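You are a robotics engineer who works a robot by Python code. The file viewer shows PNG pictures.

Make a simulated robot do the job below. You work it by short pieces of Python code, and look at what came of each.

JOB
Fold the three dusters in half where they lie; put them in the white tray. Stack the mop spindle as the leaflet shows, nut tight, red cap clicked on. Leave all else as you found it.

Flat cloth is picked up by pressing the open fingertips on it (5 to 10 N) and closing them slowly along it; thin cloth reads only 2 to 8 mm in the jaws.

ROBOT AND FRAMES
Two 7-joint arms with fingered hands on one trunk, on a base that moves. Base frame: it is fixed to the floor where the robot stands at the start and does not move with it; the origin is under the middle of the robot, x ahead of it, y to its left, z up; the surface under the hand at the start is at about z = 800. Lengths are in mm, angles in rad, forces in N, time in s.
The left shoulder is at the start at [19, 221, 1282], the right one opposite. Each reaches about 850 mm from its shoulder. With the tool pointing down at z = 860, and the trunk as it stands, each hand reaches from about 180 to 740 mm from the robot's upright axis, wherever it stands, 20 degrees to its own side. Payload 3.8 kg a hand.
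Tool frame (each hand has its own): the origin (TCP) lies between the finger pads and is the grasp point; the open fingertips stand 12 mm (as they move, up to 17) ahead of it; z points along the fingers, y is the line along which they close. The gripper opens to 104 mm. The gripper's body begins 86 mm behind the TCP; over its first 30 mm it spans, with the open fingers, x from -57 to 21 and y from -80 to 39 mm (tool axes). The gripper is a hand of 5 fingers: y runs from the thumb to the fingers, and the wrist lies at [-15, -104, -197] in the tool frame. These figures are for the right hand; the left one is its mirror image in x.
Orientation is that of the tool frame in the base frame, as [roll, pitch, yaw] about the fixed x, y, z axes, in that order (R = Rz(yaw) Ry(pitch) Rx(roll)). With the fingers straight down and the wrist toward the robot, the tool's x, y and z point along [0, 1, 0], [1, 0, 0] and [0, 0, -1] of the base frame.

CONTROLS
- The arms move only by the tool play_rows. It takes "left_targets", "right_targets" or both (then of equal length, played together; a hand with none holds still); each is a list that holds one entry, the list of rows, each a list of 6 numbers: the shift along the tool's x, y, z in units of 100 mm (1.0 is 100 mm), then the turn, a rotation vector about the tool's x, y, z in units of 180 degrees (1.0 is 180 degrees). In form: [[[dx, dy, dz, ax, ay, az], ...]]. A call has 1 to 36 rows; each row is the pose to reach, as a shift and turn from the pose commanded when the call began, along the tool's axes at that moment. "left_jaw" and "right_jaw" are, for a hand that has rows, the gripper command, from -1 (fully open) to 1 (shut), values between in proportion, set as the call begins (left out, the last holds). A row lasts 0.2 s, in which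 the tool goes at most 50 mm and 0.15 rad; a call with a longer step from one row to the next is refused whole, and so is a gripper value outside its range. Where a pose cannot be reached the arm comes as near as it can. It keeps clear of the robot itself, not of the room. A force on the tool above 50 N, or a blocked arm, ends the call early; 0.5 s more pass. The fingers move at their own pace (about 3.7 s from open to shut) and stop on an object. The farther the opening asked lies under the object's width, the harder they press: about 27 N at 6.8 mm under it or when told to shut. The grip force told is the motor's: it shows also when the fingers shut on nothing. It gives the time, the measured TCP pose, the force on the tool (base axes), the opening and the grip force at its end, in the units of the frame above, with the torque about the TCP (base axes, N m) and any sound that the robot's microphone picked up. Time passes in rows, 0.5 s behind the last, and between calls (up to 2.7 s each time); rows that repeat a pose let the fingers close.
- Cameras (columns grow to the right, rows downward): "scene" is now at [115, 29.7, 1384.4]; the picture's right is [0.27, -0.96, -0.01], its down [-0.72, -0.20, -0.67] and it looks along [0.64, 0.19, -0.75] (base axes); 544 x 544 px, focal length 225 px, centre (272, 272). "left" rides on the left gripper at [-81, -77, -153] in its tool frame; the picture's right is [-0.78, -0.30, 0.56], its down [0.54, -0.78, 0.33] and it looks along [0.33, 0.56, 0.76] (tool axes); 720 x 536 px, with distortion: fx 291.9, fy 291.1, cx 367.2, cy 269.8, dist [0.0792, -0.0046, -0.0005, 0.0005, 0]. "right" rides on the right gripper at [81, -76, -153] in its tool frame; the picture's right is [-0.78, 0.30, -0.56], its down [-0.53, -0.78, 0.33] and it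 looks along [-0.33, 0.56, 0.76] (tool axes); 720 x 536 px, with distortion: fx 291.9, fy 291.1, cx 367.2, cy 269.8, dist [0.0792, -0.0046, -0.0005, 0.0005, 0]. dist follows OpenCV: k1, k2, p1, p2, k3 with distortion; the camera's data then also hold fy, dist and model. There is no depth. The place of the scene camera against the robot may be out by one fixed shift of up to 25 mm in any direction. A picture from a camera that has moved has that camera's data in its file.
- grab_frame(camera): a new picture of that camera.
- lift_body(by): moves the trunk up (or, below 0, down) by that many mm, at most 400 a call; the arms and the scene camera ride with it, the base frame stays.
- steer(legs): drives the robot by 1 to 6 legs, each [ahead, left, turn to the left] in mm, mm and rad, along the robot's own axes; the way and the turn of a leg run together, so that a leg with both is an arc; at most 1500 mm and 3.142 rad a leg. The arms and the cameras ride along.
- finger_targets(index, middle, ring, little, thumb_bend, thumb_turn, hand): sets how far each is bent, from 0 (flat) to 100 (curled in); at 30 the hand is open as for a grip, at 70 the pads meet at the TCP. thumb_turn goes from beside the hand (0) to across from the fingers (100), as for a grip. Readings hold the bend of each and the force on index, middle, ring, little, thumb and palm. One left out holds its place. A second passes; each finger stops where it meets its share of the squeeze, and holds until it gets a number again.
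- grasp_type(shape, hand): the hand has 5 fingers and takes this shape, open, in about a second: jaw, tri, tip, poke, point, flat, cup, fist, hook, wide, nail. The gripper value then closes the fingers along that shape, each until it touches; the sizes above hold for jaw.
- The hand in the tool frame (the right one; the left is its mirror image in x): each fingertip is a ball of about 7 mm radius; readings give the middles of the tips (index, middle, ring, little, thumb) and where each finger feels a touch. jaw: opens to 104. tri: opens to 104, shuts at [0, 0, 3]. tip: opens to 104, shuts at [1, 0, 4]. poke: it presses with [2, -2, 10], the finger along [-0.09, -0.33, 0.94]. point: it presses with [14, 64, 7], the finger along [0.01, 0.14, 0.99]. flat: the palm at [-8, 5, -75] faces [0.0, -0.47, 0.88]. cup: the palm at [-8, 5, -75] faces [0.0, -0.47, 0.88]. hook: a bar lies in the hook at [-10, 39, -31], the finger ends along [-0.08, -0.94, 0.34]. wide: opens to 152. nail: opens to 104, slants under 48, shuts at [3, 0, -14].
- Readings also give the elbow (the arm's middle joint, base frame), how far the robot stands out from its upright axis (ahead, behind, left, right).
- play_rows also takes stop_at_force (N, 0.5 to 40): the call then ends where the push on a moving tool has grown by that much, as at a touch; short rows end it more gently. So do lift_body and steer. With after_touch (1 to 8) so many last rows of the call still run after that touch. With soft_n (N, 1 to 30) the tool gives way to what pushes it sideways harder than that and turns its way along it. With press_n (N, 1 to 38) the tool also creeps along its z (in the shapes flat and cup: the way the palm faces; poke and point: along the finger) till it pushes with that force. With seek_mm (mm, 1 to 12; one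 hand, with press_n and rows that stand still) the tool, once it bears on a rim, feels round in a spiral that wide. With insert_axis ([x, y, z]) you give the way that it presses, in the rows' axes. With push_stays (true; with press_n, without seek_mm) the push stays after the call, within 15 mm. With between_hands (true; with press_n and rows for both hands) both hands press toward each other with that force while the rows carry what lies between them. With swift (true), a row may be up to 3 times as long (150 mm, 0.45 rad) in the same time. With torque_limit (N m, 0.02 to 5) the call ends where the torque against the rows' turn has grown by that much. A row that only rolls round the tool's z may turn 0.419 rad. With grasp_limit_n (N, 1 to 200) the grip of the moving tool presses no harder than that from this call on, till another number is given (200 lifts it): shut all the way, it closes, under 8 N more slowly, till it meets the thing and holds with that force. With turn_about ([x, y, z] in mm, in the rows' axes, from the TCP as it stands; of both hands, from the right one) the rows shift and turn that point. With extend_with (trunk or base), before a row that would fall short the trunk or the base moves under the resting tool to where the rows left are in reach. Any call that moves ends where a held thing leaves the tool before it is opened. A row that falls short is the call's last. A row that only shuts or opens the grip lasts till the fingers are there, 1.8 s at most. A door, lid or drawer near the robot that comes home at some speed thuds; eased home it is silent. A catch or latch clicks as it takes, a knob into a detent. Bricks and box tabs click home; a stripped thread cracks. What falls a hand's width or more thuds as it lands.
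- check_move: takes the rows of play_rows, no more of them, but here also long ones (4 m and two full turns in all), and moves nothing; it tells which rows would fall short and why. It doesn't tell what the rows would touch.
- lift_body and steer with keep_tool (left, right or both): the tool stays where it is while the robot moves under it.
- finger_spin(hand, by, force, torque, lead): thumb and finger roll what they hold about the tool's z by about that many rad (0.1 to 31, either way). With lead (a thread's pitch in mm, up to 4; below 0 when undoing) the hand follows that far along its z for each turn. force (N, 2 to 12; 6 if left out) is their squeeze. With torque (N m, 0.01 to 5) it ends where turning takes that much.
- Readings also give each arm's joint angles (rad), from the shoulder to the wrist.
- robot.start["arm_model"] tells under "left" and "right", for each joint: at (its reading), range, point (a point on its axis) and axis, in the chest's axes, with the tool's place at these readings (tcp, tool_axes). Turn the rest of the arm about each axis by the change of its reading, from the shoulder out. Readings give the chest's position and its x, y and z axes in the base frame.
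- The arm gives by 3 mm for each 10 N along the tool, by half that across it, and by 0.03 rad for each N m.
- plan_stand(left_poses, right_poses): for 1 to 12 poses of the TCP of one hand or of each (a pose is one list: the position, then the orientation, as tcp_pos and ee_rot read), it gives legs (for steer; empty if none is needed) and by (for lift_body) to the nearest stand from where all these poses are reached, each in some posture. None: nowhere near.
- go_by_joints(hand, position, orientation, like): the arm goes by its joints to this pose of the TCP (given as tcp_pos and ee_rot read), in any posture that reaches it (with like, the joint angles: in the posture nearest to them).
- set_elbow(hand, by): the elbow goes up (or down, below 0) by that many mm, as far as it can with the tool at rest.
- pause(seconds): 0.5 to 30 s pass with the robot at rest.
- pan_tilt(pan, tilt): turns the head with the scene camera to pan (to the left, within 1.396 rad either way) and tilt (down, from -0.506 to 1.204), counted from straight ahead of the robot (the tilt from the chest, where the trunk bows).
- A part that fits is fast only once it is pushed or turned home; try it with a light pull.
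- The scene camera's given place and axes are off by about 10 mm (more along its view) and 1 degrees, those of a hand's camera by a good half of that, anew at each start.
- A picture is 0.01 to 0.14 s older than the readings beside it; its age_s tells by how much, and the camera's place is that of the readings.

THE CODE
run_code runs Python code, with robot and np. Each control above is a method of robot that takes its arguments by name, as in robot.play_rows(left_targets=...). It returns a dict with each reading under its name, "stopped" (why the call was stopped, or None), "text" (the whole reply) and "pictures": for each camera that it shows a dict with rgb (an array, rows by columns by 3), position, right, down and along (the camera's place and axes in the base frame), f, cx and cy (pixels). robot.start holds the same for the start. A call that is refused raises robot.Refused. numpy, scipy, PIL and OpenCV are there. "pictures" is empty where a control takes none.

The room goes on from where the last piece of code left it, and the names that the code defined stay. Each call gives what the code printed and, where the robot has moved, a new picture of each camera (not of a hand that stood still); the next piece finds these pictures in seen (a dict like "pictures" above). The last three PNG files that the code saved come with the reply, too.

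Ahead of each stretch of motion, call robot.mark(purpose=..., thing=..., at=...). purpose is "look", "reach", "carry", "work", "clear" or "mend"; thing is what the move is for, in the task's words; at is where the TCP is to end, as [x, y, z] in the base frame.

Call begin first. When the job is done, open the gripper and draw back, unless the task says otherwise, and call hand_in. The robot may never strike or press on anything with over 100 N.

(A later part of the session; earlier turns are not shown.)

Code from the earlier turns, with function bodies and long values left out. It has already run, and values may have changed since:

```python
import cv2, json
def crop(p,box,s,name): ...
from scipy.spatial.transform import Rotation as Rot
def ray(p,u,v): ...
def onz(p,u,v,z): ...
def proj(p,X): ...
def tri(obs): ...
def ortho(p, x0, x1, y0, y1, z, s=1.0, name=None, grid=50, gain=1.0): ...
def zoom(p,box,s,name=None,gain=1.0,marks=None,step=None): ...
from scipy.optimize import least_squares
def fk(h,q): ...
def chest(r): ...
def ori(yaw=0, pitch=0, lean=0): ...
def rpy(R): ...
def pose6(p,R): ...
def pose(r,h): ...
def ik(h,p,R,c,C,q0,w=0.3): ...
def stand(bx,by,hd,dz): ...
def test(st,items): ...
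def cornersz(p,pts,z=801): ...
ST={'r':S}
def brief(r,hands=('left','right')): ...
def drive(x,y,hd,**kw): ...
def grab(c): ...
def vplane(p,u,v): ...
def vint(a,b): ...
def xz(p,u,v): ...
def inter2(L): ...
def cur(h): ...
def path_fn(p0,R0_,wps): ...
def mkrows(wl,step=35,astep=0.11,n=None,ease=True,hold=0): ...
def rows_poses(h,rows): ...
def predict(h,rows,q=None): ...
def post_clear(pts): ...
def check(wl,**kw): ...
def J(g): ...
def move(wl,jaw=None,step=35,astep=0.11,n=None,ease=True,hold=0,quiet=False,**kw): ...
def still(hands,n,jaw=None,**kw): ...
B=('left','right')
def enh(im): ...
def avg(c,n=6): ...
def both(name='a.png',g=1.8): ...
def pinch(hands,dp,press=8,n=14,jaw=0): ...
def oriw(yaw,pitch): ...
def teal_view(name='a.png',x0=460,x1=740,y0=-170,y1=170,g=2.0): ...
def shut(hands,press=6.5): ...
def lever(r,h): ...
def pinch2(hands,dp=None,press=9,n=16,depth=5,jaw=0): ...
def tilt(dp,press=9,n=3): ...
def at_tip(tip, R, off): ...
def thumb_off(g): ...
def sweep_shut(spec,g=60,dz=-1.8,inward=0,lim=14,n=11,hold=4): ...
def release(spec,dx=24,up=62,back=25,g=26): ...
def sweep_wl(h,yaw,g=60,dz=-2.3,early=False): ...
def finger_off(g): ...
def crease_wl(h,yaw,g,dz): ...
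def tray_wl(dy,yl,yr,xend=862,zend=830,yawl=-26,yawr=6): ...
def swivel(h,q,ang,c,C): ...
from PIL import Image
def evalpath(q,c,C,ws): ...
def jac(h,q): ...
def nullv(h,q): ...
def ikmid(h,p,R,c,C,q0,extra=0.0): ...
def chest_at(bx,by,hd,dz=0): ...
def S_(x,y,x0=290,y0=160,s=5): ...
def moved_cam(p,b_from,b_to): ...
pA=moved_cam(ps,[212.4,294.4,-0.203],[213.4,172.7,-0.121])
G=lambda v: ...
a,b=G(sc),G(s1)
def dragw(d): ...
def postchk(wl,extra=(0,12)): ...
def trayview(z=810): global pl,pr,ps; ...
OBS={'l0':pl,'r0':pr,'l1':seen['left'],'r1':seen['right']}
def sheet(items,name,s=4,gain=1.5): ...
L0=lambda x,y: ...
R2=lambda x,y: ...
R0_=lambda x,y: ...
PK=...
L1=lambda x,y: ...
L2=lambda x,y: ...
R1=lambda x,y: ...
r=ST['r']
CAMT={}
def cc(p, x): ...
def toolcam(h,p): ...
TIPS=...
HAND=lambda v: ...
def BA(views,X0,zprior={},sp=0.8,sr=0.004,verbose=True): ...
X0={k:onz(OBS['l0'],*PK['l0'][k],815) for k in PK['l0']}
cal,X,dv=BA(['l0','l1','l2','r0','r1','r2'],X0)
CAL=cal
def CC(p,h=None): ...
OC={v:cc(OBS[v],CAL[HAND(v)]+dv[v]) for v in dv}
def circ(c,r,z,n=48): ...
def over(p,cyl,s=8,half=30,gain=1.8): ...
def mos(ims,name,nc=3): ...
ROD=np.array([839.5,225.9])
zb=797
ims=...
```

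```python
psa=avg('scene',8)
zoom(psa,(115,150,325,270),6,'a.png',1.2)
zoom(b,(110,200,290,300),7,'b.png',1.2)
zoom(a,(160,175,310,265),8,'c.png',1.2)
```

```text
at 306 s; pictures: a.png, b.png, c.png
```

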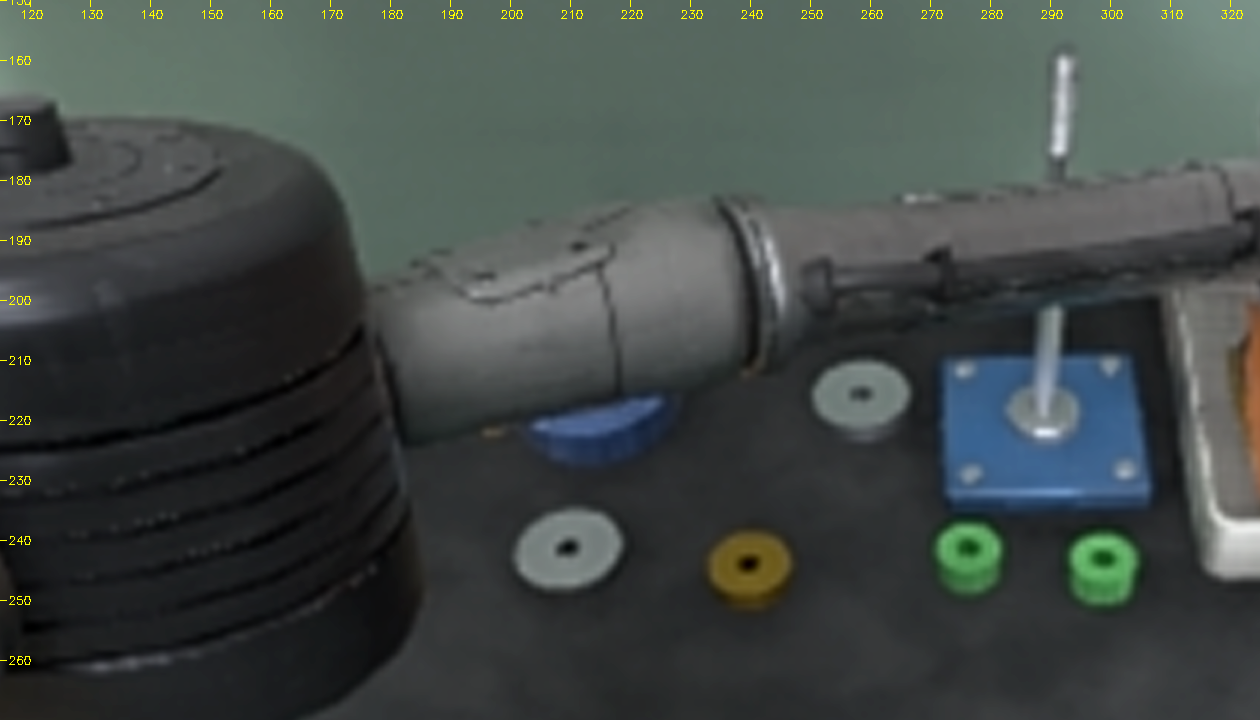

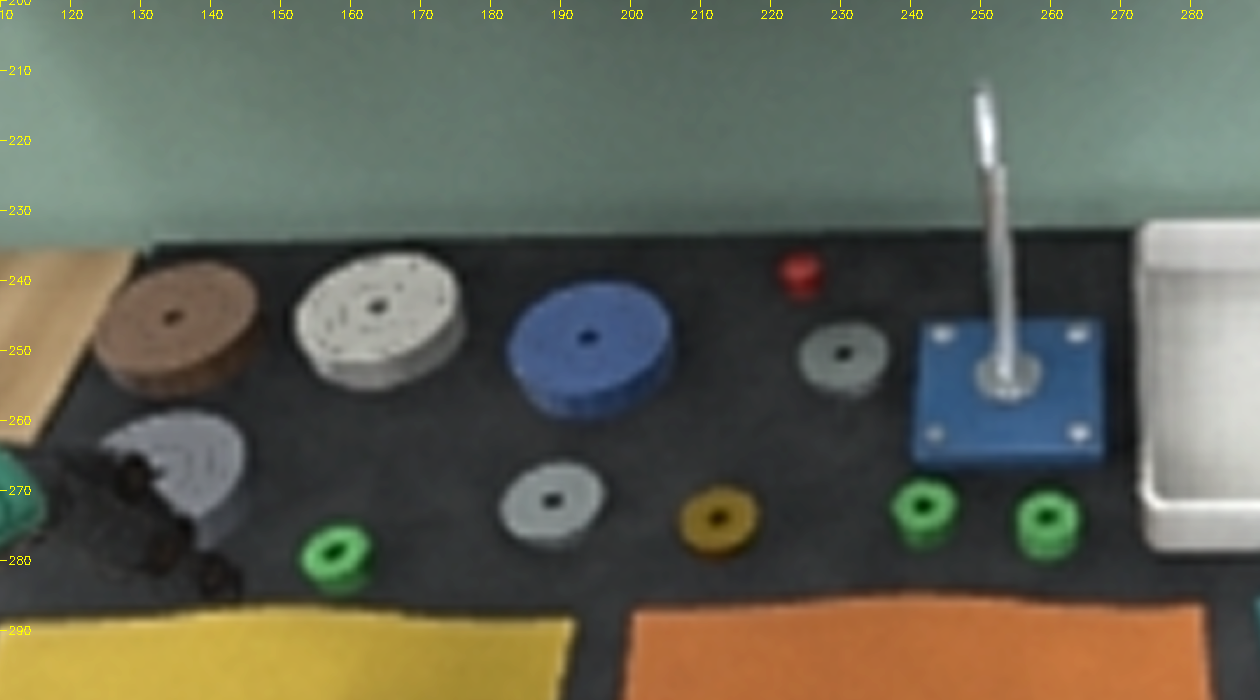

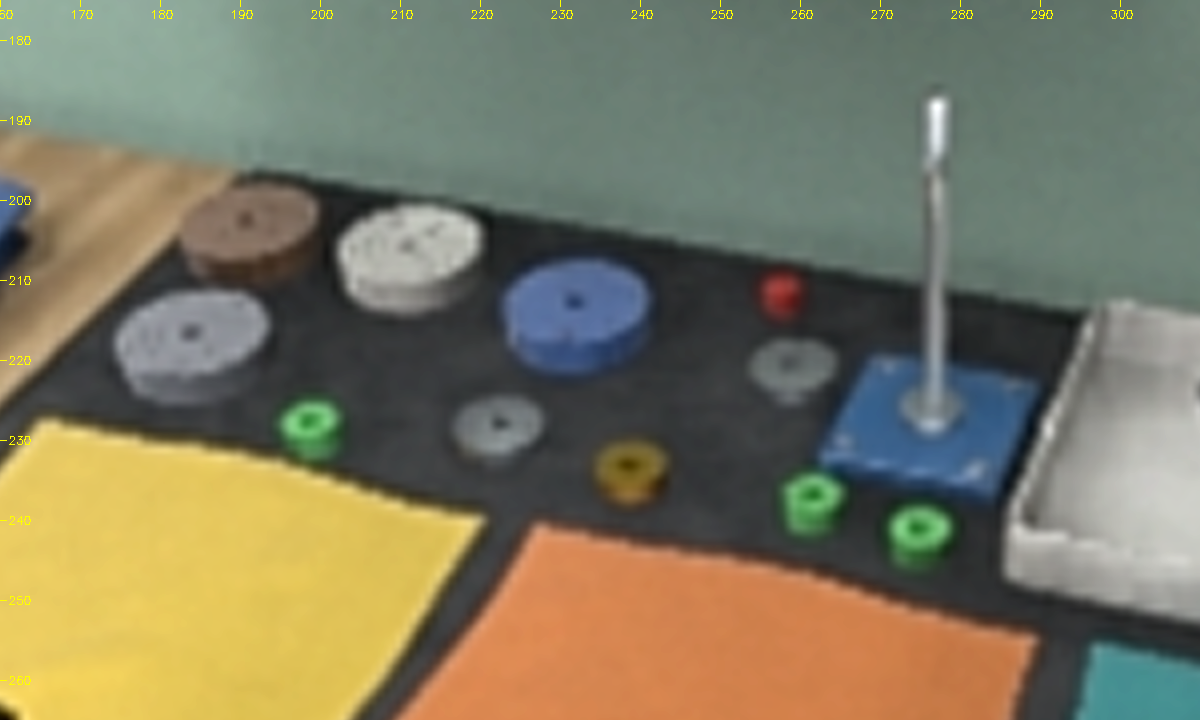

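```python
SA=lambda x,y:(115+x/6,150+y/6);SB=lambda x,y:(110+x/7,200+y/7);SC=lambda x,y:(160+x/8,175+y/8);H2=lambda x,y:(x/2-.25,y/2-.25)
SV={'n':psa,'b':b,'a':a,'A':pA}
SP={'n':{'bFL':SA(963,369),'bFR':SA(1110,364),'bNL':SA(970,473),'bNR':SA(1125,469),'w1':SA(861,394),'w2':SA(568,547),'nut':SA(749,564),'g2':SA(969,548),'g1':SA(1104,558),'rodtop':SA(1066,48),
         'sFRb':(378.3,65.8),'sFRt':(382.3,49),'brk':(298,113.3)},
    'b':{'bFL':SB(943,333),'bFR':SB(1078,333),'bNL':SB(934,433),'bNR':SB(1079,432),'w1':SB(844,354),'w2':SB(553,500),'nut':SB(719,517),'g2':SB(924,506),'g1':SB(1048,516),'g3':SB(335,552),'brown':SB(172,316),'white':SB(377,306),'blue':SB(589,337),'cap':SB(801,268),'rodtop':SB(983,82),
         'sFRb':H2(577,337),'sFRt':H2(578,323),'sBR':H2(566,246),'sFLb':H2(21,345),'brk':H2(516,357)},
    'a':{'w2':SC(500,423),'nut':SC(630,464),'g2':SC(814,494),'g1':SC(919,527),'g3':SC(310,420),'brown':SC(246,219),'white':SC(408,245),'blue':SC(575,301),'grey':SC(190,332),'rodtop':SC(937,90),
         'sFRb':H2(605,294),'sFRt':H2(608,283),'sBR':H2(635,235),'sFLb':H2(257,253),'brk':H2(586,325)},
    'A':{'sFRb':H2(623,136),'sFRt':H2(626,103),'sBR':H2(615,36),'brk':H2(536,227),'g1':H2(532,488),'g2':H2(488,481),'nut':H2(415,483),'w1':H2(464,430),'w2':H2(359,476),'grey':H2(225,461),'brown':H2(238,408),'g3':H2(284,489),'cap':H2(451,399)}}
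free=sorted({k for v in SP for k in SP[v]}-set(X));Y0={k:tri([(SV[v],)+SP[v][k] for v in SP if k in SP[v]])[0] for k in free}
vs=list(SV)
def un(x): return x[:6],{k:x[6+3*i:9+3*i] for i,k in enumerate(free)},{v:x[6+3*len(free)+6*i:12+3*len(free)+6*i] for i,v in enumerate(vs)}
def f(x):
    c6,Y,d=un(x);o=list(c6[:3]/20)+list(c6[3:]/0.02)
    for v in vs:
        cam=cc(SV[v],c6+d[v]);s_=1.0 if v=='n' else 3.0;o+=list(d[v][:3]/s_)+list(d[v][3:]/(0.002*s_))
        for k,uv in SP[v].items(): o+=list((proj(cam,X[k] if k in X else Y[k])[0]-uv)/(0.3 if k in X else 0.5))
    o+=list((Y['rodtop'][:2]-ROD)/1)+[(Y['w2'][2]-X['w1'][2])/.5,(Y['g3'][2]-X['g1'][2])/.5]+[(Y[k][2]-Y['blue'][2])/1.5 for k in ('grey','brown','white')]
    o+=[(Y['sFRb'][0]-Y['sFRt'][0])/1,(Y['sBR'][2]-Y['sFRt'][2])/1,(Y['sFLb'][2]-Y['sFRb'][2])/1]
    return np.array(o)
s=least_squares(f,np.r_[np.zeros(6),np.concatenate([Y0[k] for k in free]),np.zeros(24)],x_scale='jac');c6,Y,d=un(s.x)
print(s.cost,len(s.fun),c6[:3].round(1),np.degrees(c6[3:]).round(2))
for k in free: print(k,Y[k].round(1))
for v in vs: print(v,d[v][:3].round(1),np.degrees(d[v][3:]).round(2))
CAL['scene']=c6+d['n']
```

```text
19.616108117075647 162 [-2.8 -6.6 21.7] [-0.43 -0.04 -0.62]
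blue [876.8 434.7 812.7]
brk [ 962.4  204.  1018.6]
brown [898.9 645.7 812.6]
g3 [746.1 522.4 811.6]
grey [792.3 618.1 812.7]
rodtop [839.5 225.9 984.2]
sBR [ 956.2  133.1 1164.6]
sFLb [ 753.8  675.6 1150.2]
sFRb [ 749.   136.9 1150.2]
sFRt [ 749.2  137.  1164.9]
w2 [776.  434.7 807. ]
white [902.  545.5 812.7]
n [-0.5 -0.3  0.1] [ 0.01 -0.03 -0.01]
b [-0.2 -0.   1.9] [-0.08 -0.06 -0.08]
a [ 0.3  1.8 -1.9] [-0.05  0.2  -0.22]
A [ 4.2  1.  -0.2] [-0.04  0.14  0.37]
at 306 s; pictures: none, as the robot has not moved
```

```python
PART={k:X[k][:2].copy() for k in ('w1','g1','g2','nut','cap')};PART.update({k:Y[k][:2].copy() for k in ('w2','g3','grey','brown','blue','white')})
c,C=chest(ST['r']);qL=np.array(ST['r']['left_joint angles'])
for yaw in (-45,-58,-70):
    print('yaw',yaw);RG=ori(yaw,4,50)
    for k,xy,z in [(k,PART[k],811) for k in ('w1','grey','g3','brown','g1','blue','white','w2')]+[('rodtop',ROD,1000),('rodlow',ROD,830)]:
        q,e,pts=ikmid('left',np.r_[xy,z],RG,c,C,qL)
        print('  %-7s e %.1f'%(k,e),q.round(2),'el',pts[3].round(),'wr',pts[5].round())
```

```text
yaw -45
  w1      e 0.0 [ 0.58  0.24 -0.68  1.5  -0.4  -1.02 -0.03] el [457. 525. 918.] wr [685. 289. 942.]
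  grey    e 0.0 [-0.21  1.04 -0.07  1.96 -0.02 -0.62  0.09] el [ 331.  754. 1014.] wr [612. 598. 942.]
  g3      e 0.0 [-0.11  0.93 -0.31  2.15 -0.24 -0.89  0.17] el [332. 731. 982.] wr [566. 503. 942.]
  brown   e 0.0 [ 0.39  1.04 -0.51  1.53  0.22 -0.47 -0.07] el [ 416.  731. 1019.] wr [718. 626. 942.]
  g1      e 0.0 [ 0.47  0.04 -0.85  1.6  -0.66 -1.25  0.07] el [413. 471. 897.] wr [574. 187. 942.]
  blue    e 0.0 [ 0.48  0.57 -0.58  1.66 -0.17 -0.9  -0.06] el [440. 622. 936.] wr [696. 415. 942.]
  white   e 0.0 [ 0.46  0.81 -0.52  1.59  0.05 -0.69 -0.09] el [433. 682. 974.] wr [721. 526. 942.]
  w2      e 0.0 [ 0.21  0.68 -0.56  2.02 -0.3  -1.04  0.06] el [379. 663. 932.] wr [595. 415. 942.]
  rodtop  e 0.0 [ 0.94  0.1  -0.78  1.64 -0.22 -1.5  -0.15] el [525. 467. 981.] wr [ 659.  206. 1131.]
  rodlow  e 0.0 [ 0.64  0.05 -0.76  1.42 -0.51 -1.13  0.01] el [460. 466. 923.] wr [659. 206. 961.]
yaw -58
  w1      e 0.0 [ 0.59  0.4  -0.73  1.58 -0.16 -0.85 -0.17] el [461. 570. 929.] wr [685. 330. 942.]
  grey    e 0.0 [-0.33  1.21 -0.02  1.91  0.1  -0.32  0.05] el [ 337.  776. 1060.] wr [612. 640. 942.]
  g3      e 0.0 [-0.23  1.08 -0.21  2.14 -0.12 -0.61  0.12] el [ 330.  759. 1022.] wr [566. 544. 942.]
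  brown   e 0.0 [ 0.66  1.23 -0.94  1.46  0.46 -0.16 -0.14] el [ 429.  752. 1073.] wr [719. 667. 942.]
  g1      e 0.0 [ 0.45  0.19 -0.86  1.73 -0.47 -1.09 -0.07] el [416. 514. 896.] wr [574. 228. 942.]
  blue    e 0.0 [ 0.51  0.75 -0.66  1.68  0.07 -0.68 -0.17] el [442. 665. 965.] wr [697. 456. 942.]
  white   e 0.0 [ 0.54  1.   -0.7   1.57  0.32 -0.43 -0.21] el [ 438.  716. 1016.] wr [722. 567. 942.]
  w2      e 0.0 [ 0.19  0.87 -0.57  2.05 -0.13 -0.8   0.01] el [382. 705. 968.] wr [596. 456. 942.]
  rodtop  e 0.0 [ 0.95  0.27 -0.81  1.75  0.02 -1.36 -0.23] el [533. 515. 987.] wr [ 659.  247. 1131.]
  rodlow  e 0.0 [ 0.63  0.2  -0.79  1.54 -0.29 -0.98 -0.14] el [465. 510. 923.] wr [659. 247. 961.]
yaw -70
  w1      e 0.0 [ 0.65  0.56 -0.82  1.61  0.1  -0.67 -0.3 ] el [472. 610. 953.] wr [694. 367. 942.]
  grey    e 0.2 [ 0.09  1.54 -0.63  1.83 -1.3  -0.16  1.64] el [ 381.  786. 1140.] wr [620. 676. 942.]
  g3      e 0.0 [-0.33  1.23 -0.13  2.1  -0.02 -0.33  0.07] el [ 338.  776. 1062.] wr [574. 581. 942.]
  brown   e 0.0 [ 0.89  1.27 -1.23  1.35 -0.31  0.17  0.62] el [ 438.  753. 1092.] wr [727. 704. 942.]
  g1      e 0.0 [ 0.48  0.34 -0.88  1.8  -0.26 -0.94 -0.18] el [430. 555. 907.] wr [583. 265. 942.]
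  blue    e 0.0 [ 0.62  0.92 -0.83  1.66  0.34 -0.45 -0.31] el [ 453.  696. 1004.] wr [705. 493. 942.]
  white   e 0.0 [ 0.98  1.17 -1.3   1.5   0.51 -0.11 -0.2 ] el [ 461.  735. 1080.] wr [730. 604. 942.]
  w2      e 0.0 [ 0.24  1.04 -0.63  2.03  0.04 -0.56 -0.05] el [ 391.  735. 1008.] wr [604. 493. 942.]
  rodtop  e 0.0 [ 0.98  0.42 -0.84  1.81  0.27 -1.19 -0.33] el [ 537.  558. 1001.] wr [ 668.  284. 1131.]
  rodlow  e 0.0 [ 0.67  0.36 -0.85  1.6  -0.04 -0.83 -0.27] el [477. 552. 936.] wr [668. 284. 961.]
at 306 s; pictures: none, as the robot has not moved
```

```python
from matplotlib.path import Path as MPath
```

```text
Traceback (most recent call last):
  File "code124", line 1, in <module>
    from matplotlib.path import Path as MPath
ModuleNotFoundError: No module named 'matplotlib'
at 306 s; pictures: none, as the robot has not moved
```

```python
maskR=np.zeros((536,720),np.uint8);cv2.fillPoly(maskR,[np.array([[335,285],[375,235],[450,195],[560,235],[720,325],[720,536],[565,536],[470,395],[380,410],[320,370]])],1)
def camat(h,P,R):
    o=dict(OBS[h[0]+'1']);o['position']=np.array(P)+R@CAMT[h][0];o['right'],o['down'],o['along']=(R@CAMT[h][1]).T;return cc(o,CAL[h])
HP=np.array([[0,0,10],[15,30,0],[-50,30,-10],[15,45,-60],[-55,45,-60],[20,-65,-60],[-55,-30,-120],[20,-60,-125],[81,-76,-153],[105,-95,-175],[-15,-104,-197]],float)
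rng=np.random.default_rng(0);best=[]
qR=np.array(ST['r']['right_joint angles']);sh=fk('right',qR)[2][1]@C.T+c
for it in range(60000):
    cam=np.array([rng.uniform(680,880),rng.uniform(-60,110),rng.uniform(880,950)]);e_=(rng.uniform(0,130),rng.uniform(-20,80),rng.uniform(-70,40));R=ori(*e_)
    P=cam-R@CAMT['right'][0];H_=P+HP@R.T
    if H_[:,0].max()>925 or H_[:,2].min()<865 or H_[:,1].max()>112: continue
    if np.linalg.norm(H_[-1]-sh)>625 or np.hypot(*(H_[-3:,:2]-[661,176]).T).min()<110: continue
    p_=camat('right',P,R);pts=np.array([np.r_[ROD,z] for z in (950,984,1015)])
    if ((pts-cam)@p_['along']).min()<60: continue
    uv=proj(p_,pts)
    if uv[:,0].min()<60 or uv[:,0].max()>660 or uv[:,1].min()<50 or uv[:,1].max()>490: continue
    if any(maskR[int(v)+dv_,int(u)+du_] for u,v in uv for du_ in (-30,0,30) for dv_ in (-30,0,30)): continue
    d_=np.array([np.cos(np.radians(15.6)),np.sin(np.radians(15.6)),0]);a_=proj(p_,[pts[1],pts[1]+d_,pts[1]+[0,0,1]]);t=a_[2]-a_[0];t/=np.linalg.norm(t);v_=a_[1]-a_[0]
    sens=abs(v_[0]*t[1]-v_[1]*t[0]);low=proj(p_,np.r_[ROD,835])[0];vis=(0<low[0]<720)and(0<low[1]<536)and not maskR[int(low[1]),int(low[0])]
    best.append((sens,vis,P,e_,cam,uv[1]))
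best.sort(key=lambda x:-x[0]);print(len(best))
for b_ in best[:14]+[x for x in best if x[1]][:8]:
    q,e,pts=ikmid('right',b_[2],ori(*b_[3]),c,C,qR)
    print('s %.2f'%b_[0],b_[1],'P',b_[2].round(),np.round(b_[3]),'cam',b_[4].round(),'uv',b_[5].round(),'e %.1f'%e,q.round(1),'el',pts[3].round(),'post',round(post_clear(pts)))
```

```text
430
s 1.74 False P [904.  64. 952.] [ 63.  78. -35.] cam [725.  52. 894.] uv [144.  91.] e 0.0 [ 0.9 -0.2  0.7  0.7  1.6 -1.2 -2.2] el [438.  70. 979.] post 196
s 1.65 False P [903.  67. 986.] [ 87.  64. -62.] cam [730.  43. 918.] uv [175.  85.] e 0.0 [ 0.8 -0.2  0.5  0.9  1.6 -1.1 -2.2] el [428.  68. 967.] post 189
s 1.62 False P [903.  11. 985.] [ 95.  66. -62.] cam [735. -33. 916.] uv [124.  83.] e 0.1 [ 1.2  0.   0.9  0.3  1.3 -1.4 -2.4] el [ 464.  -14. 1043.] post 128
s 1.62 False P [896.  69. 942.] [ 6. 76. 30.] cam [713.  45. 909.] uv [118. 152.] e 0.0 [ 0.9 -0.2  0.7  0.7  1.5 -1.2 -1.9] el [437.  66. 978.] post 192
s 1.59 False P [909.   6. 918.] [ 84.  -8. -67.] cam [731. -54. 914.] uv [598.  84.] e 0.0 [ 0.9  0.4 -0.4  1.2  1.3 -0.8 -2.2] el [398. -61. 982.] post 125
s 1.56 False P [891.  40. 943.] [ 61.  74. -31.] cam [711.  19. 894.] uv [147.  93.] e 0.0 [ 0.9 -0.1  0.6  0.8  1.5 -1.2 -2.1] el [431.  53. 973.] post 167
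s 1.54 False P [894.  57. 956.] [18. 77. 23.] cam [714.  15. 920.] uv [114. 181.] e 0.0 [ 1.  -0.1  0.8  0.6  1.5 -1.3 -1.9] el [450.  38. 999.] post 170
s 1.54 False P [876.  55. 934.] [ 4. 67. 24.] cam [688.  52. 931.] uv [103. 127.] e 0.0 [ 0.6 -0.2  0.4  1.2  1.6 -0.9 -1.6] el [382.  79. 927.] post 180
s 1.54 False P [889.  23. 947.] [ 57.  74. -23.] cam [709. -10. 903.] uv [128. 109.] e 0.0 [ 1.  -0.1  0.7  0.6  1.5 -1.3 -2. ] el [441.  29. 988.] post 146
s 1.53 False P [888.  53. 981.] [ 68.  64. -45.] cam [706.  42. 935.] uv [158.  88.] e 0.0 [ 0.7 -0.1  0.3  1.2  1.6 -1.  -1.9] el [397.  60. 938.] post 174
s 1.51 False P [879.  17. 947.] [ 50.  69. -18.] cam [696.  -9. 918.] uv [130.  97.] e 0.0 [ 0.8 -0.1  0.5  0.9  1.6 -1.2 -1.9] el [416.  39. 958.] post 140
s 1.50 False P [891.  67. 987.] [ 77.  63. -58.] cam [714.  61. 926.] uv [178.  86.] e 0.0 [ 0.7 -0.2  0.3  1.2  1.6 -1.  -2.1] el [396.  78. 938.] post 193
s 1.50 False P [875.  30. 911.] [22. 63. 14.] cam [690.  -0. 919.] uv [137.  94.] e 0.0 [ 0.8 -0.1  0.4  0.9  1.5 -1.1 -1.6] el [408.  38. 950.] post 143
s 1.48 False P [891.  60. 947.] [ 69.  74. -44.] cam [713.  53. 888.] uv [176.  87.] e 0.0 [ 0.8 -0.2  0.6  0.9  1.6 -1.1 -2.2] el [418.  81. 957.] post 191
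s 1.41 True P [895.  48. 901.] [ 81.   3. -49.] cam [718.  -4. 934.] uv [540.  64.] e 0.0 [ 0.9  0.3 -0.4  1.1  1.2 -0.9 -1.8] el [414. -44. 987.] post 145
s 1.41 True P [901.  51. 893.] [ 83.  -5. -68.] cam [722.  -5. 883.] uv [601. 134.] e 0.0 [ 0.8  0.4 -0.6  1.2  1.3 -0.6 -2.1] el [387. -59. 970.] post 139
s 1.40 True P [870.   0. 930.] [40. 59. -3.] cam [687. -39. 942.] uv [153.  90.] e 0.0 [ 0.8  0.   0.3  0.9  1.5 -1.2 -1.6] el [412.   7. 961.] post 112
s 1.39 True P [898.  61. 925.] [ 79.  11. -53.] cam [717.  16. 939.] uv [475.  59.] e 0.0 [ 0.9  0.3 -0.4  1.2  1.3 -0.8 -1.7] el [404. -47. 979.] post 144
s 1.33 True P [907.  69. 950.] [ 88.  31. -60.] cam [733.   8. 915.] uv [367.  75.] e 0.0 [ 0.9  0.   0.1  1.   1.4 -1.1 -2.2] el [421.  18. 968.] post 166
s 1.32 True P [903.  42. 954.] [ 89.  47. -57.] cam [732. -18. 909.] uv [282.  72.] e 0.0 [ 1.  -0.   0.4  0.7  1.4 -1.3 -2.3] el [444.  19. 995.] post 150
s 1.32 True P [872.  45. 913.] [ 9. 55. 40.] cam [698. -17. 946.] uv [140. 168.] e 0.0 [ 0.9 -0.   0.5  0.8  1.4 -1.2 -1.4] el [428.  25. 973.] post 142
s 1.32 True P [898.  35. 895.] [ 84.  16. -53.] cam [721. -26. 900.] uv [488.  54.] e 0.0 [ 0.9  0.2 -0.1  1.   1.3 -1.  -2.1] el [414. -15. 972.] post 143
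at 306 s; pictures: none, as the robot has not moved
```

```python
HB=np.array([[x,y,z] for x in (-21,15,57) for y,z in ((0,11),(45,5),(55,-25),(55,-55),(39,-86),(15,-116),(-45,5),(-68,-60),(-80,-110))],float)  # left hand hull samples
def rodclear(wl,h='left',rr=5,top=990,**kw):
    rows=mkrows(wl,**kw);m=1e9
    for P,R in rows_poses(h,rows[h]):
        H_=P+HB@R.T;d_=np.hypot(np.hypot(*(H_[:,:2]-ROD).T)-rr,np.maximum(0,H_[:,2]-top));m=min(m,d_.min())
    return m
p0=pose(ST['r'],'left')[0]
RW1=ori(-80,4.5,50)
w={'left':[(p0+[0,0,28],oriw(-28,13)),([785,100,895],ori(-33,9,6)),([715,185,910],ori(-46,6,22)),([725,305,905],ori(-68,4.5,42)),([822,320,872],RW1)],
   'right':[([848,-25,880],ori(20,7)),([822,45,868],ori(33,5))]}
check(w,step=34);print('rod',rodclear(w,step=34))
```

```text
20 rows; every row is in reach
left fingertips at the last pose, as now bent (base frame): [[824.0, 301.0, 867.0], [835.0, 304.0, 880.0], [842.0, 306.0, 894.0], [843.0, 306.0, 915.0], [821.0, 340.0, 869.0]]
right fingertips at the last pose, as now bent (base frame): [[839.0, 63.0, 867.0], [848.0, 49.0, 867.0], [858.0, 35.0, 871.0], [867.0, 23.0, 883.0], [801.0, 32.0, 863.0]]
  left maxerr 0.0 q [ 1.57  0.94 -1.91  1.9   0.07 -0.54  0.49] elbow [ 532.  682. 1132.] post 377
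  right maxerr 0.0 q [ 0.87  0.24 -0.33  1.24  0.79 -1.27 -0.54] elbow [409. -31. 975.] post 118
rod 39.28054602645243
at 306 s; pictures: scene
```

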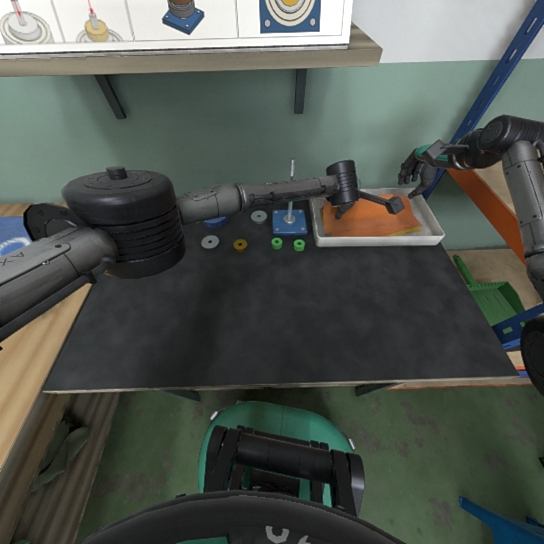

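```python
robot.mark(purpose="reach",thing="washer",at=[866,308,811])
move(w,jaw={'left':60,'right':68},step=30)
pr=grab('right');pl=grab('left')
ortho(cc(pr,CAL['right']),720,940,-150,170,812,3,'o_r.png',20,1.5)
pc=cc(pl,CAL['left']);OBS['l3']=pl
mos([over(pc,[(X['w1'],22,807),(X['w1'],5.3,807),(X['w1'],22,798)],s=6,half=50),over(pc,[(ROD,16,817.7),(ROD,4.8,850)],s=6,half=50)],'a.png',2)
```

```text
t 311.2 stopped: None | base [212.4, 294.5, -0.203] chest [217.0, 296.4, 1170.4]
  left [822.1, 320.1, 872.1] [3.02, -0.866, 0.267] F [-0.7, 0.6, -1.3] T [-0.11, -0.18, -0.03] gap 58.6 grip 0.1 ff [0.0, 0.1, 0.0, 0.0, 0.0, 0.0] el [532.0, 682.1, 1132.8]
  right [821.9, 45.5, 868.3] [3.058, -0.002, 2.145] F [0.3, 0.2, -0.2] T [0.0, 0.02, 0.01] gap 70.3 grip 0.0 ff [0.0, 0.0, 0.1, 0.0, 0.0, 0.0] el [410.1, -31.1, 975.0]
  * left joints allow a turn about the tool's z of : [0.698, -3.84]
  * right joints allow a turn about the tool's z of : [2.269, -0.873]
  * stops so far : 1
at 311 s; pictures: scene, right, left, o_r.png, a.png
```

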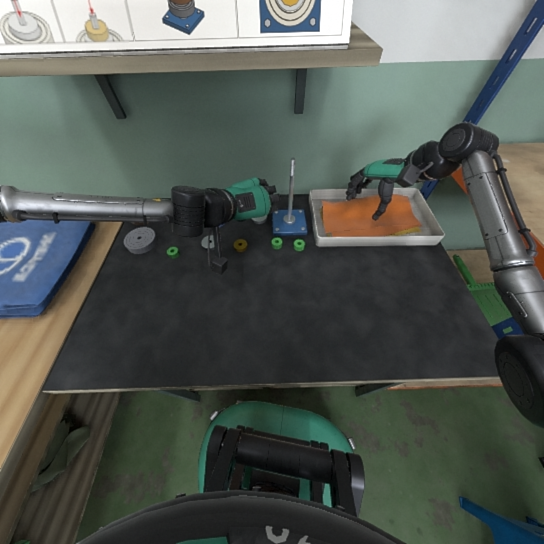

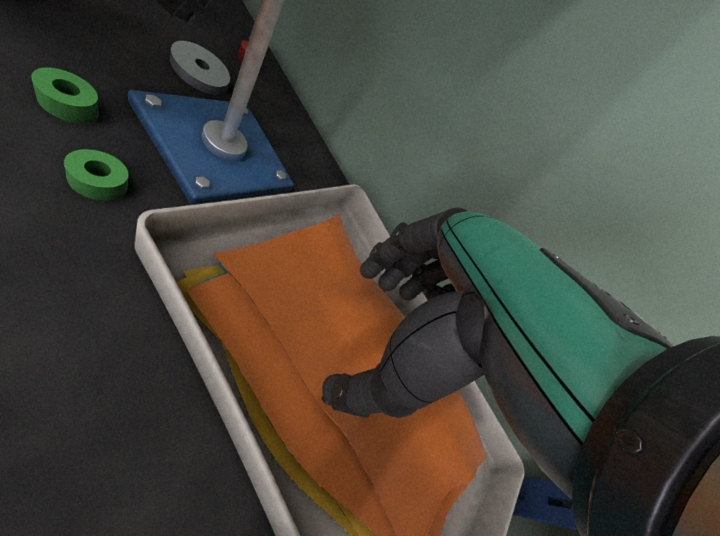

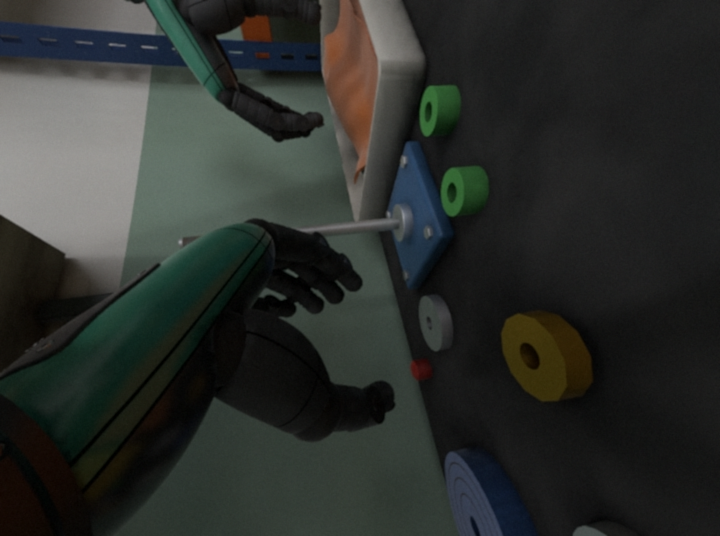

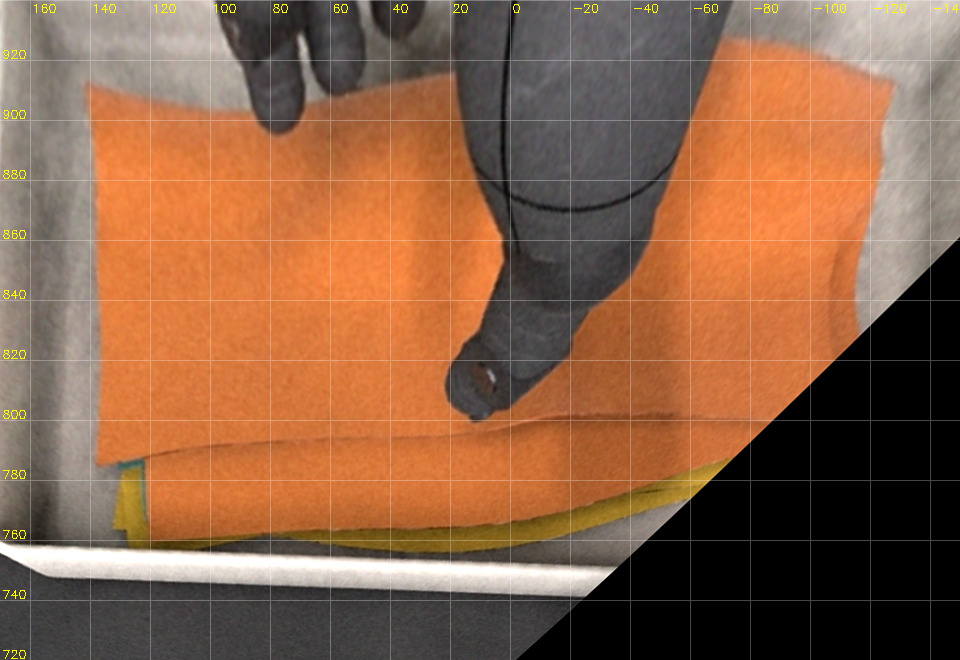

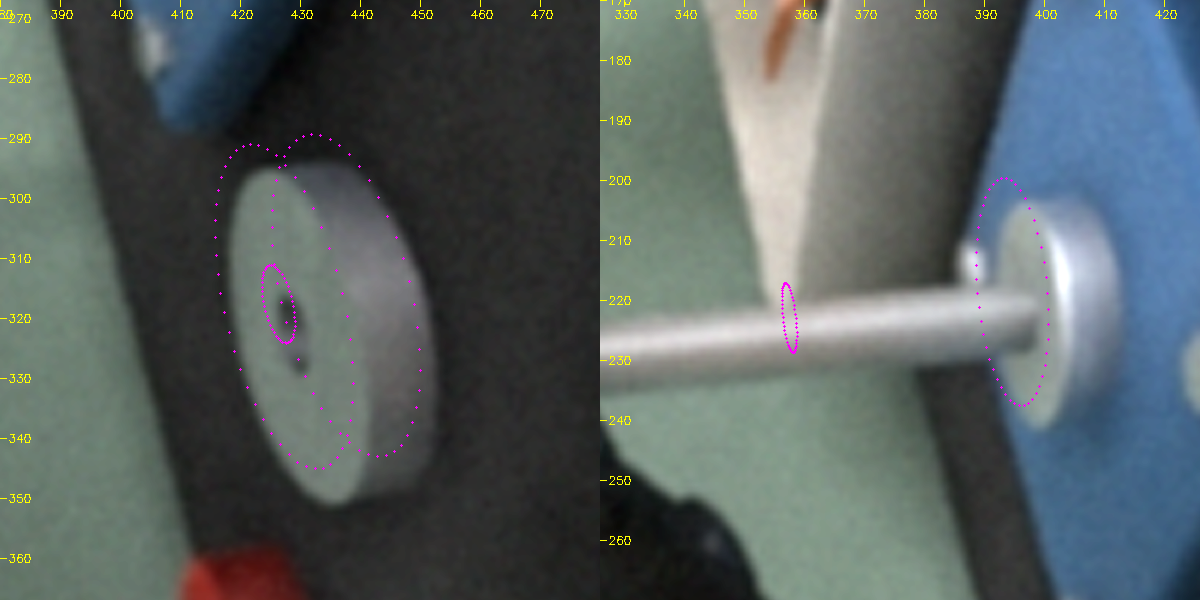

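```python
g=70;RR_=ori(35,5)
pR=at_tip([773,52,816],RR_,thumb_off(g));print(pR)
robot.mark(purpose="work",thing="orange duster",at=[float(v) for v in pR])
move({'right':[(pR+[4,-3,20],RR_),(pR,RR_)]},n=6)
still(('right',),4,press_n=3)
P,R=pose(ST['r'],'right');print((P+np.array(ST['r']['right_fingertips'])@R.T).round(1),ST['r']['right_bend'])
pr=grab('right');ortho(cc(pr,CAL['right']),720,940,-150,170,812,3,'o_r.png',20,1.5)
```

```text
[807.06  75.85 822.65]
t 312.8 stopped: None | base [212.4, 294.5, -0.203] chest [217.2, 296.3, 1170.4]
  right [807.5, 75.6, 822.4] [3.054, 0.002, 2.178] F [0.3, 0.3, 0.9] T [-0.07, 0.07, 0.01] gap 70.3 grip 0.1 ff [0.0, 0.0, 0.1, 0.0, 0.0, 0.0] el [391.9, -20.1, 953.2]
  * right joints allow a turn about the tool's z of : [2.443, -0.873]
  * stops so far : 1
t 313.7 stopped: None | base [212.4, 294.5, -0.203] chest [216.9, 296.5, 1170.4]
  right [807.3, 75.5, 821.1] [3.056, 0.002, 2.178] F [0.2, 0.1, 2.2] T [-0.06, 0.13, 0.02] gap 66.6 grip 0.0 ff [0.0, 0.0, 0.1, 0.0, 0.0, 0.0] el [391.9, -20.1, 953.2]
  * left_mean force : [-0.64, 0.56, -1.26]
  * right_mean force : [0.15, 0.28, 1.32]
  * right joints allow a turn about the tool's z of : [2.443, -0.873]
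  * stops so far : 1
[[837.  103.3 820.5]
 [847.6  90.1 820.7]
 [856.9  75.7 824.6]
 [865.4  64.2 837.2]
 [773.3  52.  815.6]] [44.0, 44.0, 44.0, 44.0, 46.0, 99.0]
at 314 s; pictures: scene, right, o_r.png
```

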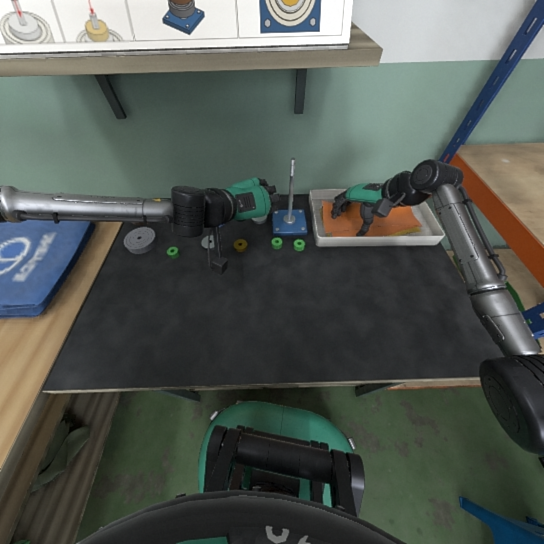

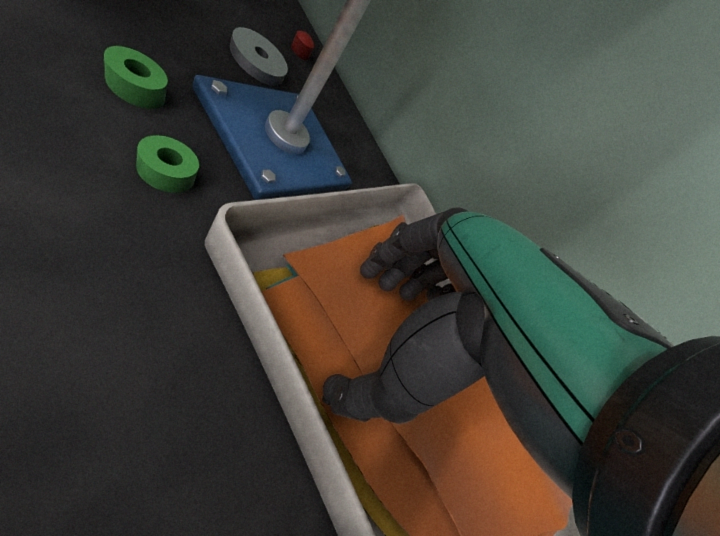

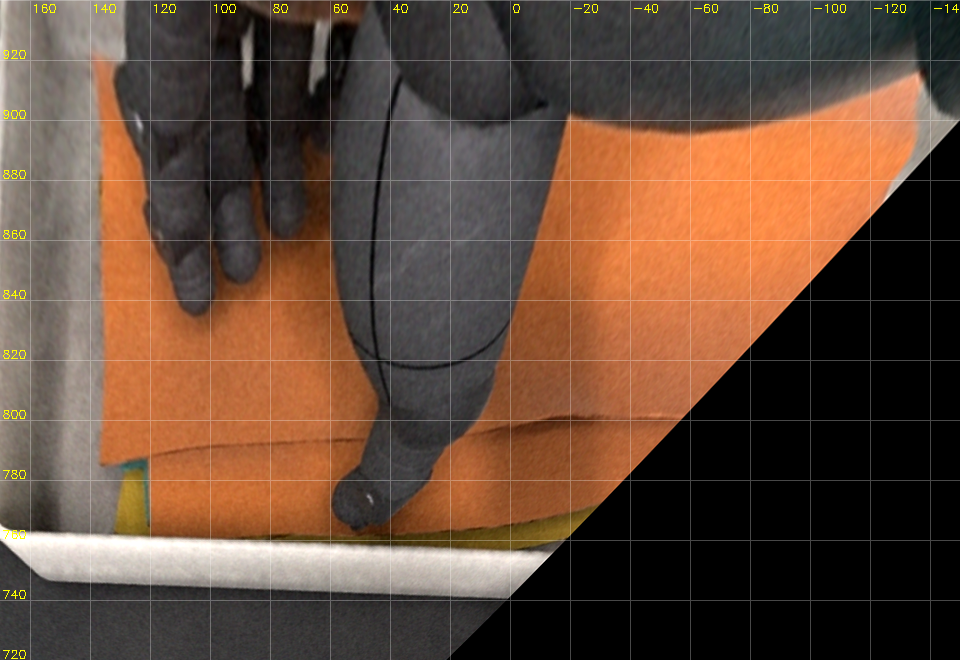

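```python
brief(robot.finger_targets(hand='right',index=58,middle=58,ring=58),('right',))
P,R=pose(ST['r'],'right');print((P+np.array(ST['r']['right_fingertips'])@R.T).round(1),ST['r']['right_bend'])
pr=grab('right');ortho(cc(pr,CAL['right']),720,940,-150,170,812,3,'o_r.png',20,1.5);zoom(pr,(200,170,480,470),3.5,'a.png',1.4)
```

```text
t 314.8 stopped: None | base [212.4, 294.5, -0.203] chest [216.9, 296.4, 1170.4]
  right [807.2, 75.5, 820.9] [3.058, 0.002, 2.178] F [0.3, 0.1, 2.3] T [-0.07, 0.14, 0.02] gap 51.6 grip 0.0 ff [0.0, 0.0, 0.1, 0.1, 0.0, 0.1] el [391.9, -20.1, 953.2]
  * left_mean force : [-0.65, 0.56, -1.27]
  * right_mean force : [0.12, 0.16, 2.29]
  * stops so far : 1
[[823.8  95.  818.8]
 [833.   80.4 819.1]
 [843.8  66.9 822.6]
 [865.4  64.2 836.9]
 [773.2  52.  815.5]] [56.0, 57.0, 57.0, 44.0, 48.0, 99.0]
at 315 s; pictures: scene, right, o_r.png, a.png
```

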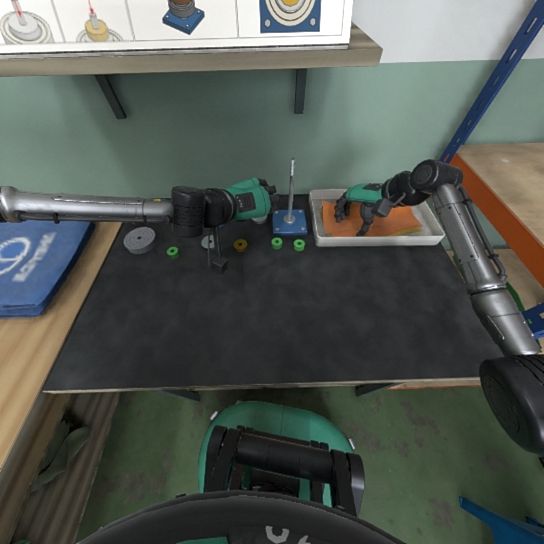

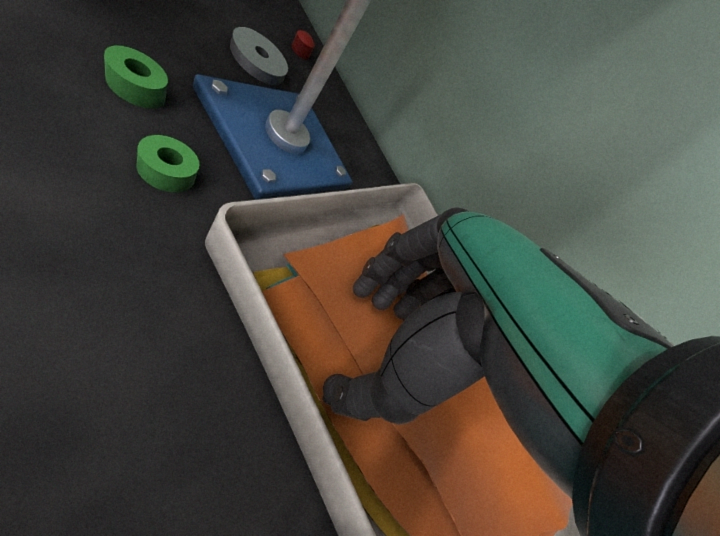

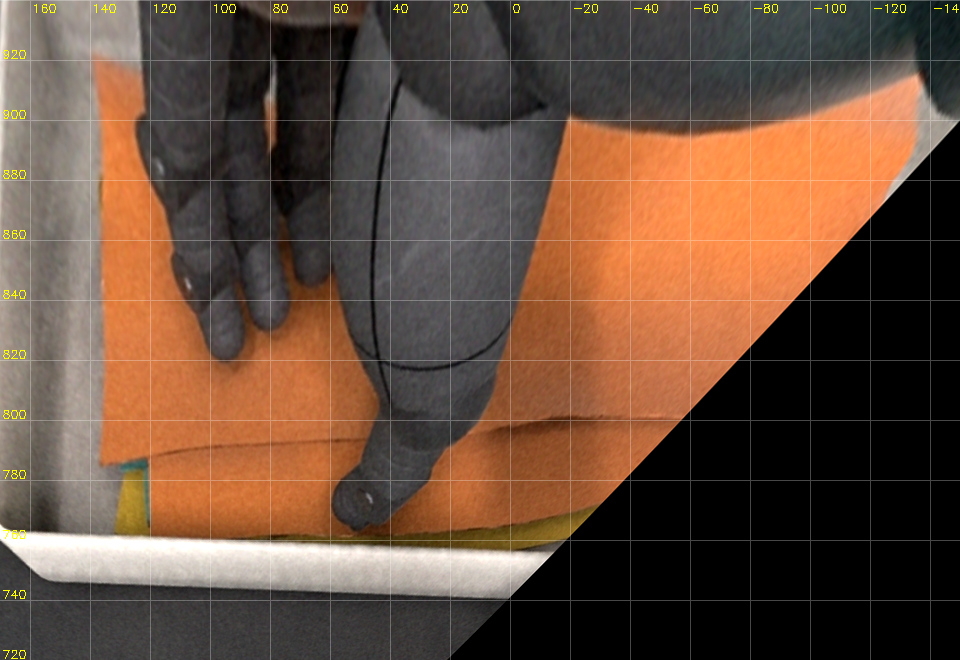

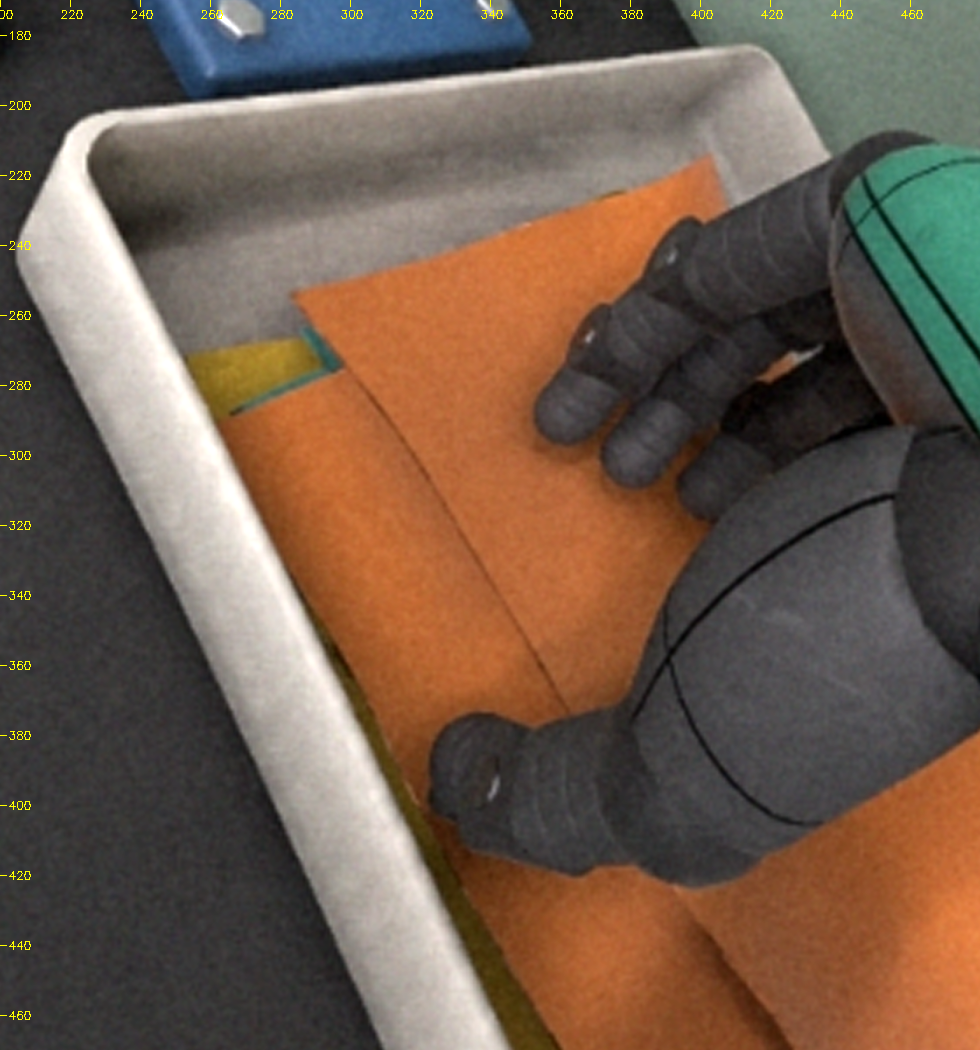

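```python
P,R=pose(ST['r'],'right');th=P+R@np.array(thumb_off(70));R2_=ori(35,3.4)
move({'right':[(at_tip(th+[0,0,-0.4],R2_,thumb_off(70)),R2_)]},n=2)
brief(robot.finger_targets(hand='right',index=70,middle=70,ring=70),('right',))
P,R=pose(ST['r'],'right');print((P+np.array(ST['r']['right_fingertips'])@R.T).round(1),ST['r']['right_bend'])
pr=grab('right');ortho(cc(pr,CAL['right']),720,940,-150,170,812,3,'o_r.png',20,1.5);zoom(pr,(200,170,480,470),3.5,'a.png',1.4)
```

```text
t 315.3 stopped: None | base [212.4, 294.5, -0.203] chest [216.8, 296.6, 1170.4]
  right [806.8, 75.1, 819.7] [3.075, 0.004, 2.185] F [0.2, 0.7, 3.7] T [-0.09, 0.17, -0.01] gap 51.1 grip 0.0 ff [0.0, 0.1, 0.1, 0.0, 0.1, 0.1] el [395.1, -19.0, 956.0]
  * right joints allow a turn about the tool's z of : [2.269, -0.873]
  * stops so far : 1
t 316.6 stopped: None | base [212.4, 294.5, -0.203] chest [216.9, 296.6, 1170.4]
  right [807.3, 75.5, 820.1] [3.073, 0.003, 2.187] F [0.8, 0.9, 3.0] T [-0.08, 0.11, 0.0] gap 39.8 grip 0.1 ff [0.0, 0.0, 0.0, 0.1, 0.0, 0.1] el [395.1, -19.0, 956.0]
  * left_mean force : [-0.68, 0.54, -1.27]
  * right_mean force : [0.6, 0.87, 3.43]
  * stops so far : 1
[[814.1  87.9 815.1]
 [820.2  71.5 816.7]
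 [829.9  58.  820.5]
 [866.4  64.8 835.1]
 [773.1  50.7 814.5]] [64.0, 69.0, 69.0, 44.0, 50.0, 99.0]
at 317 s; pictures: scene, right, o_r.png, a.png
```

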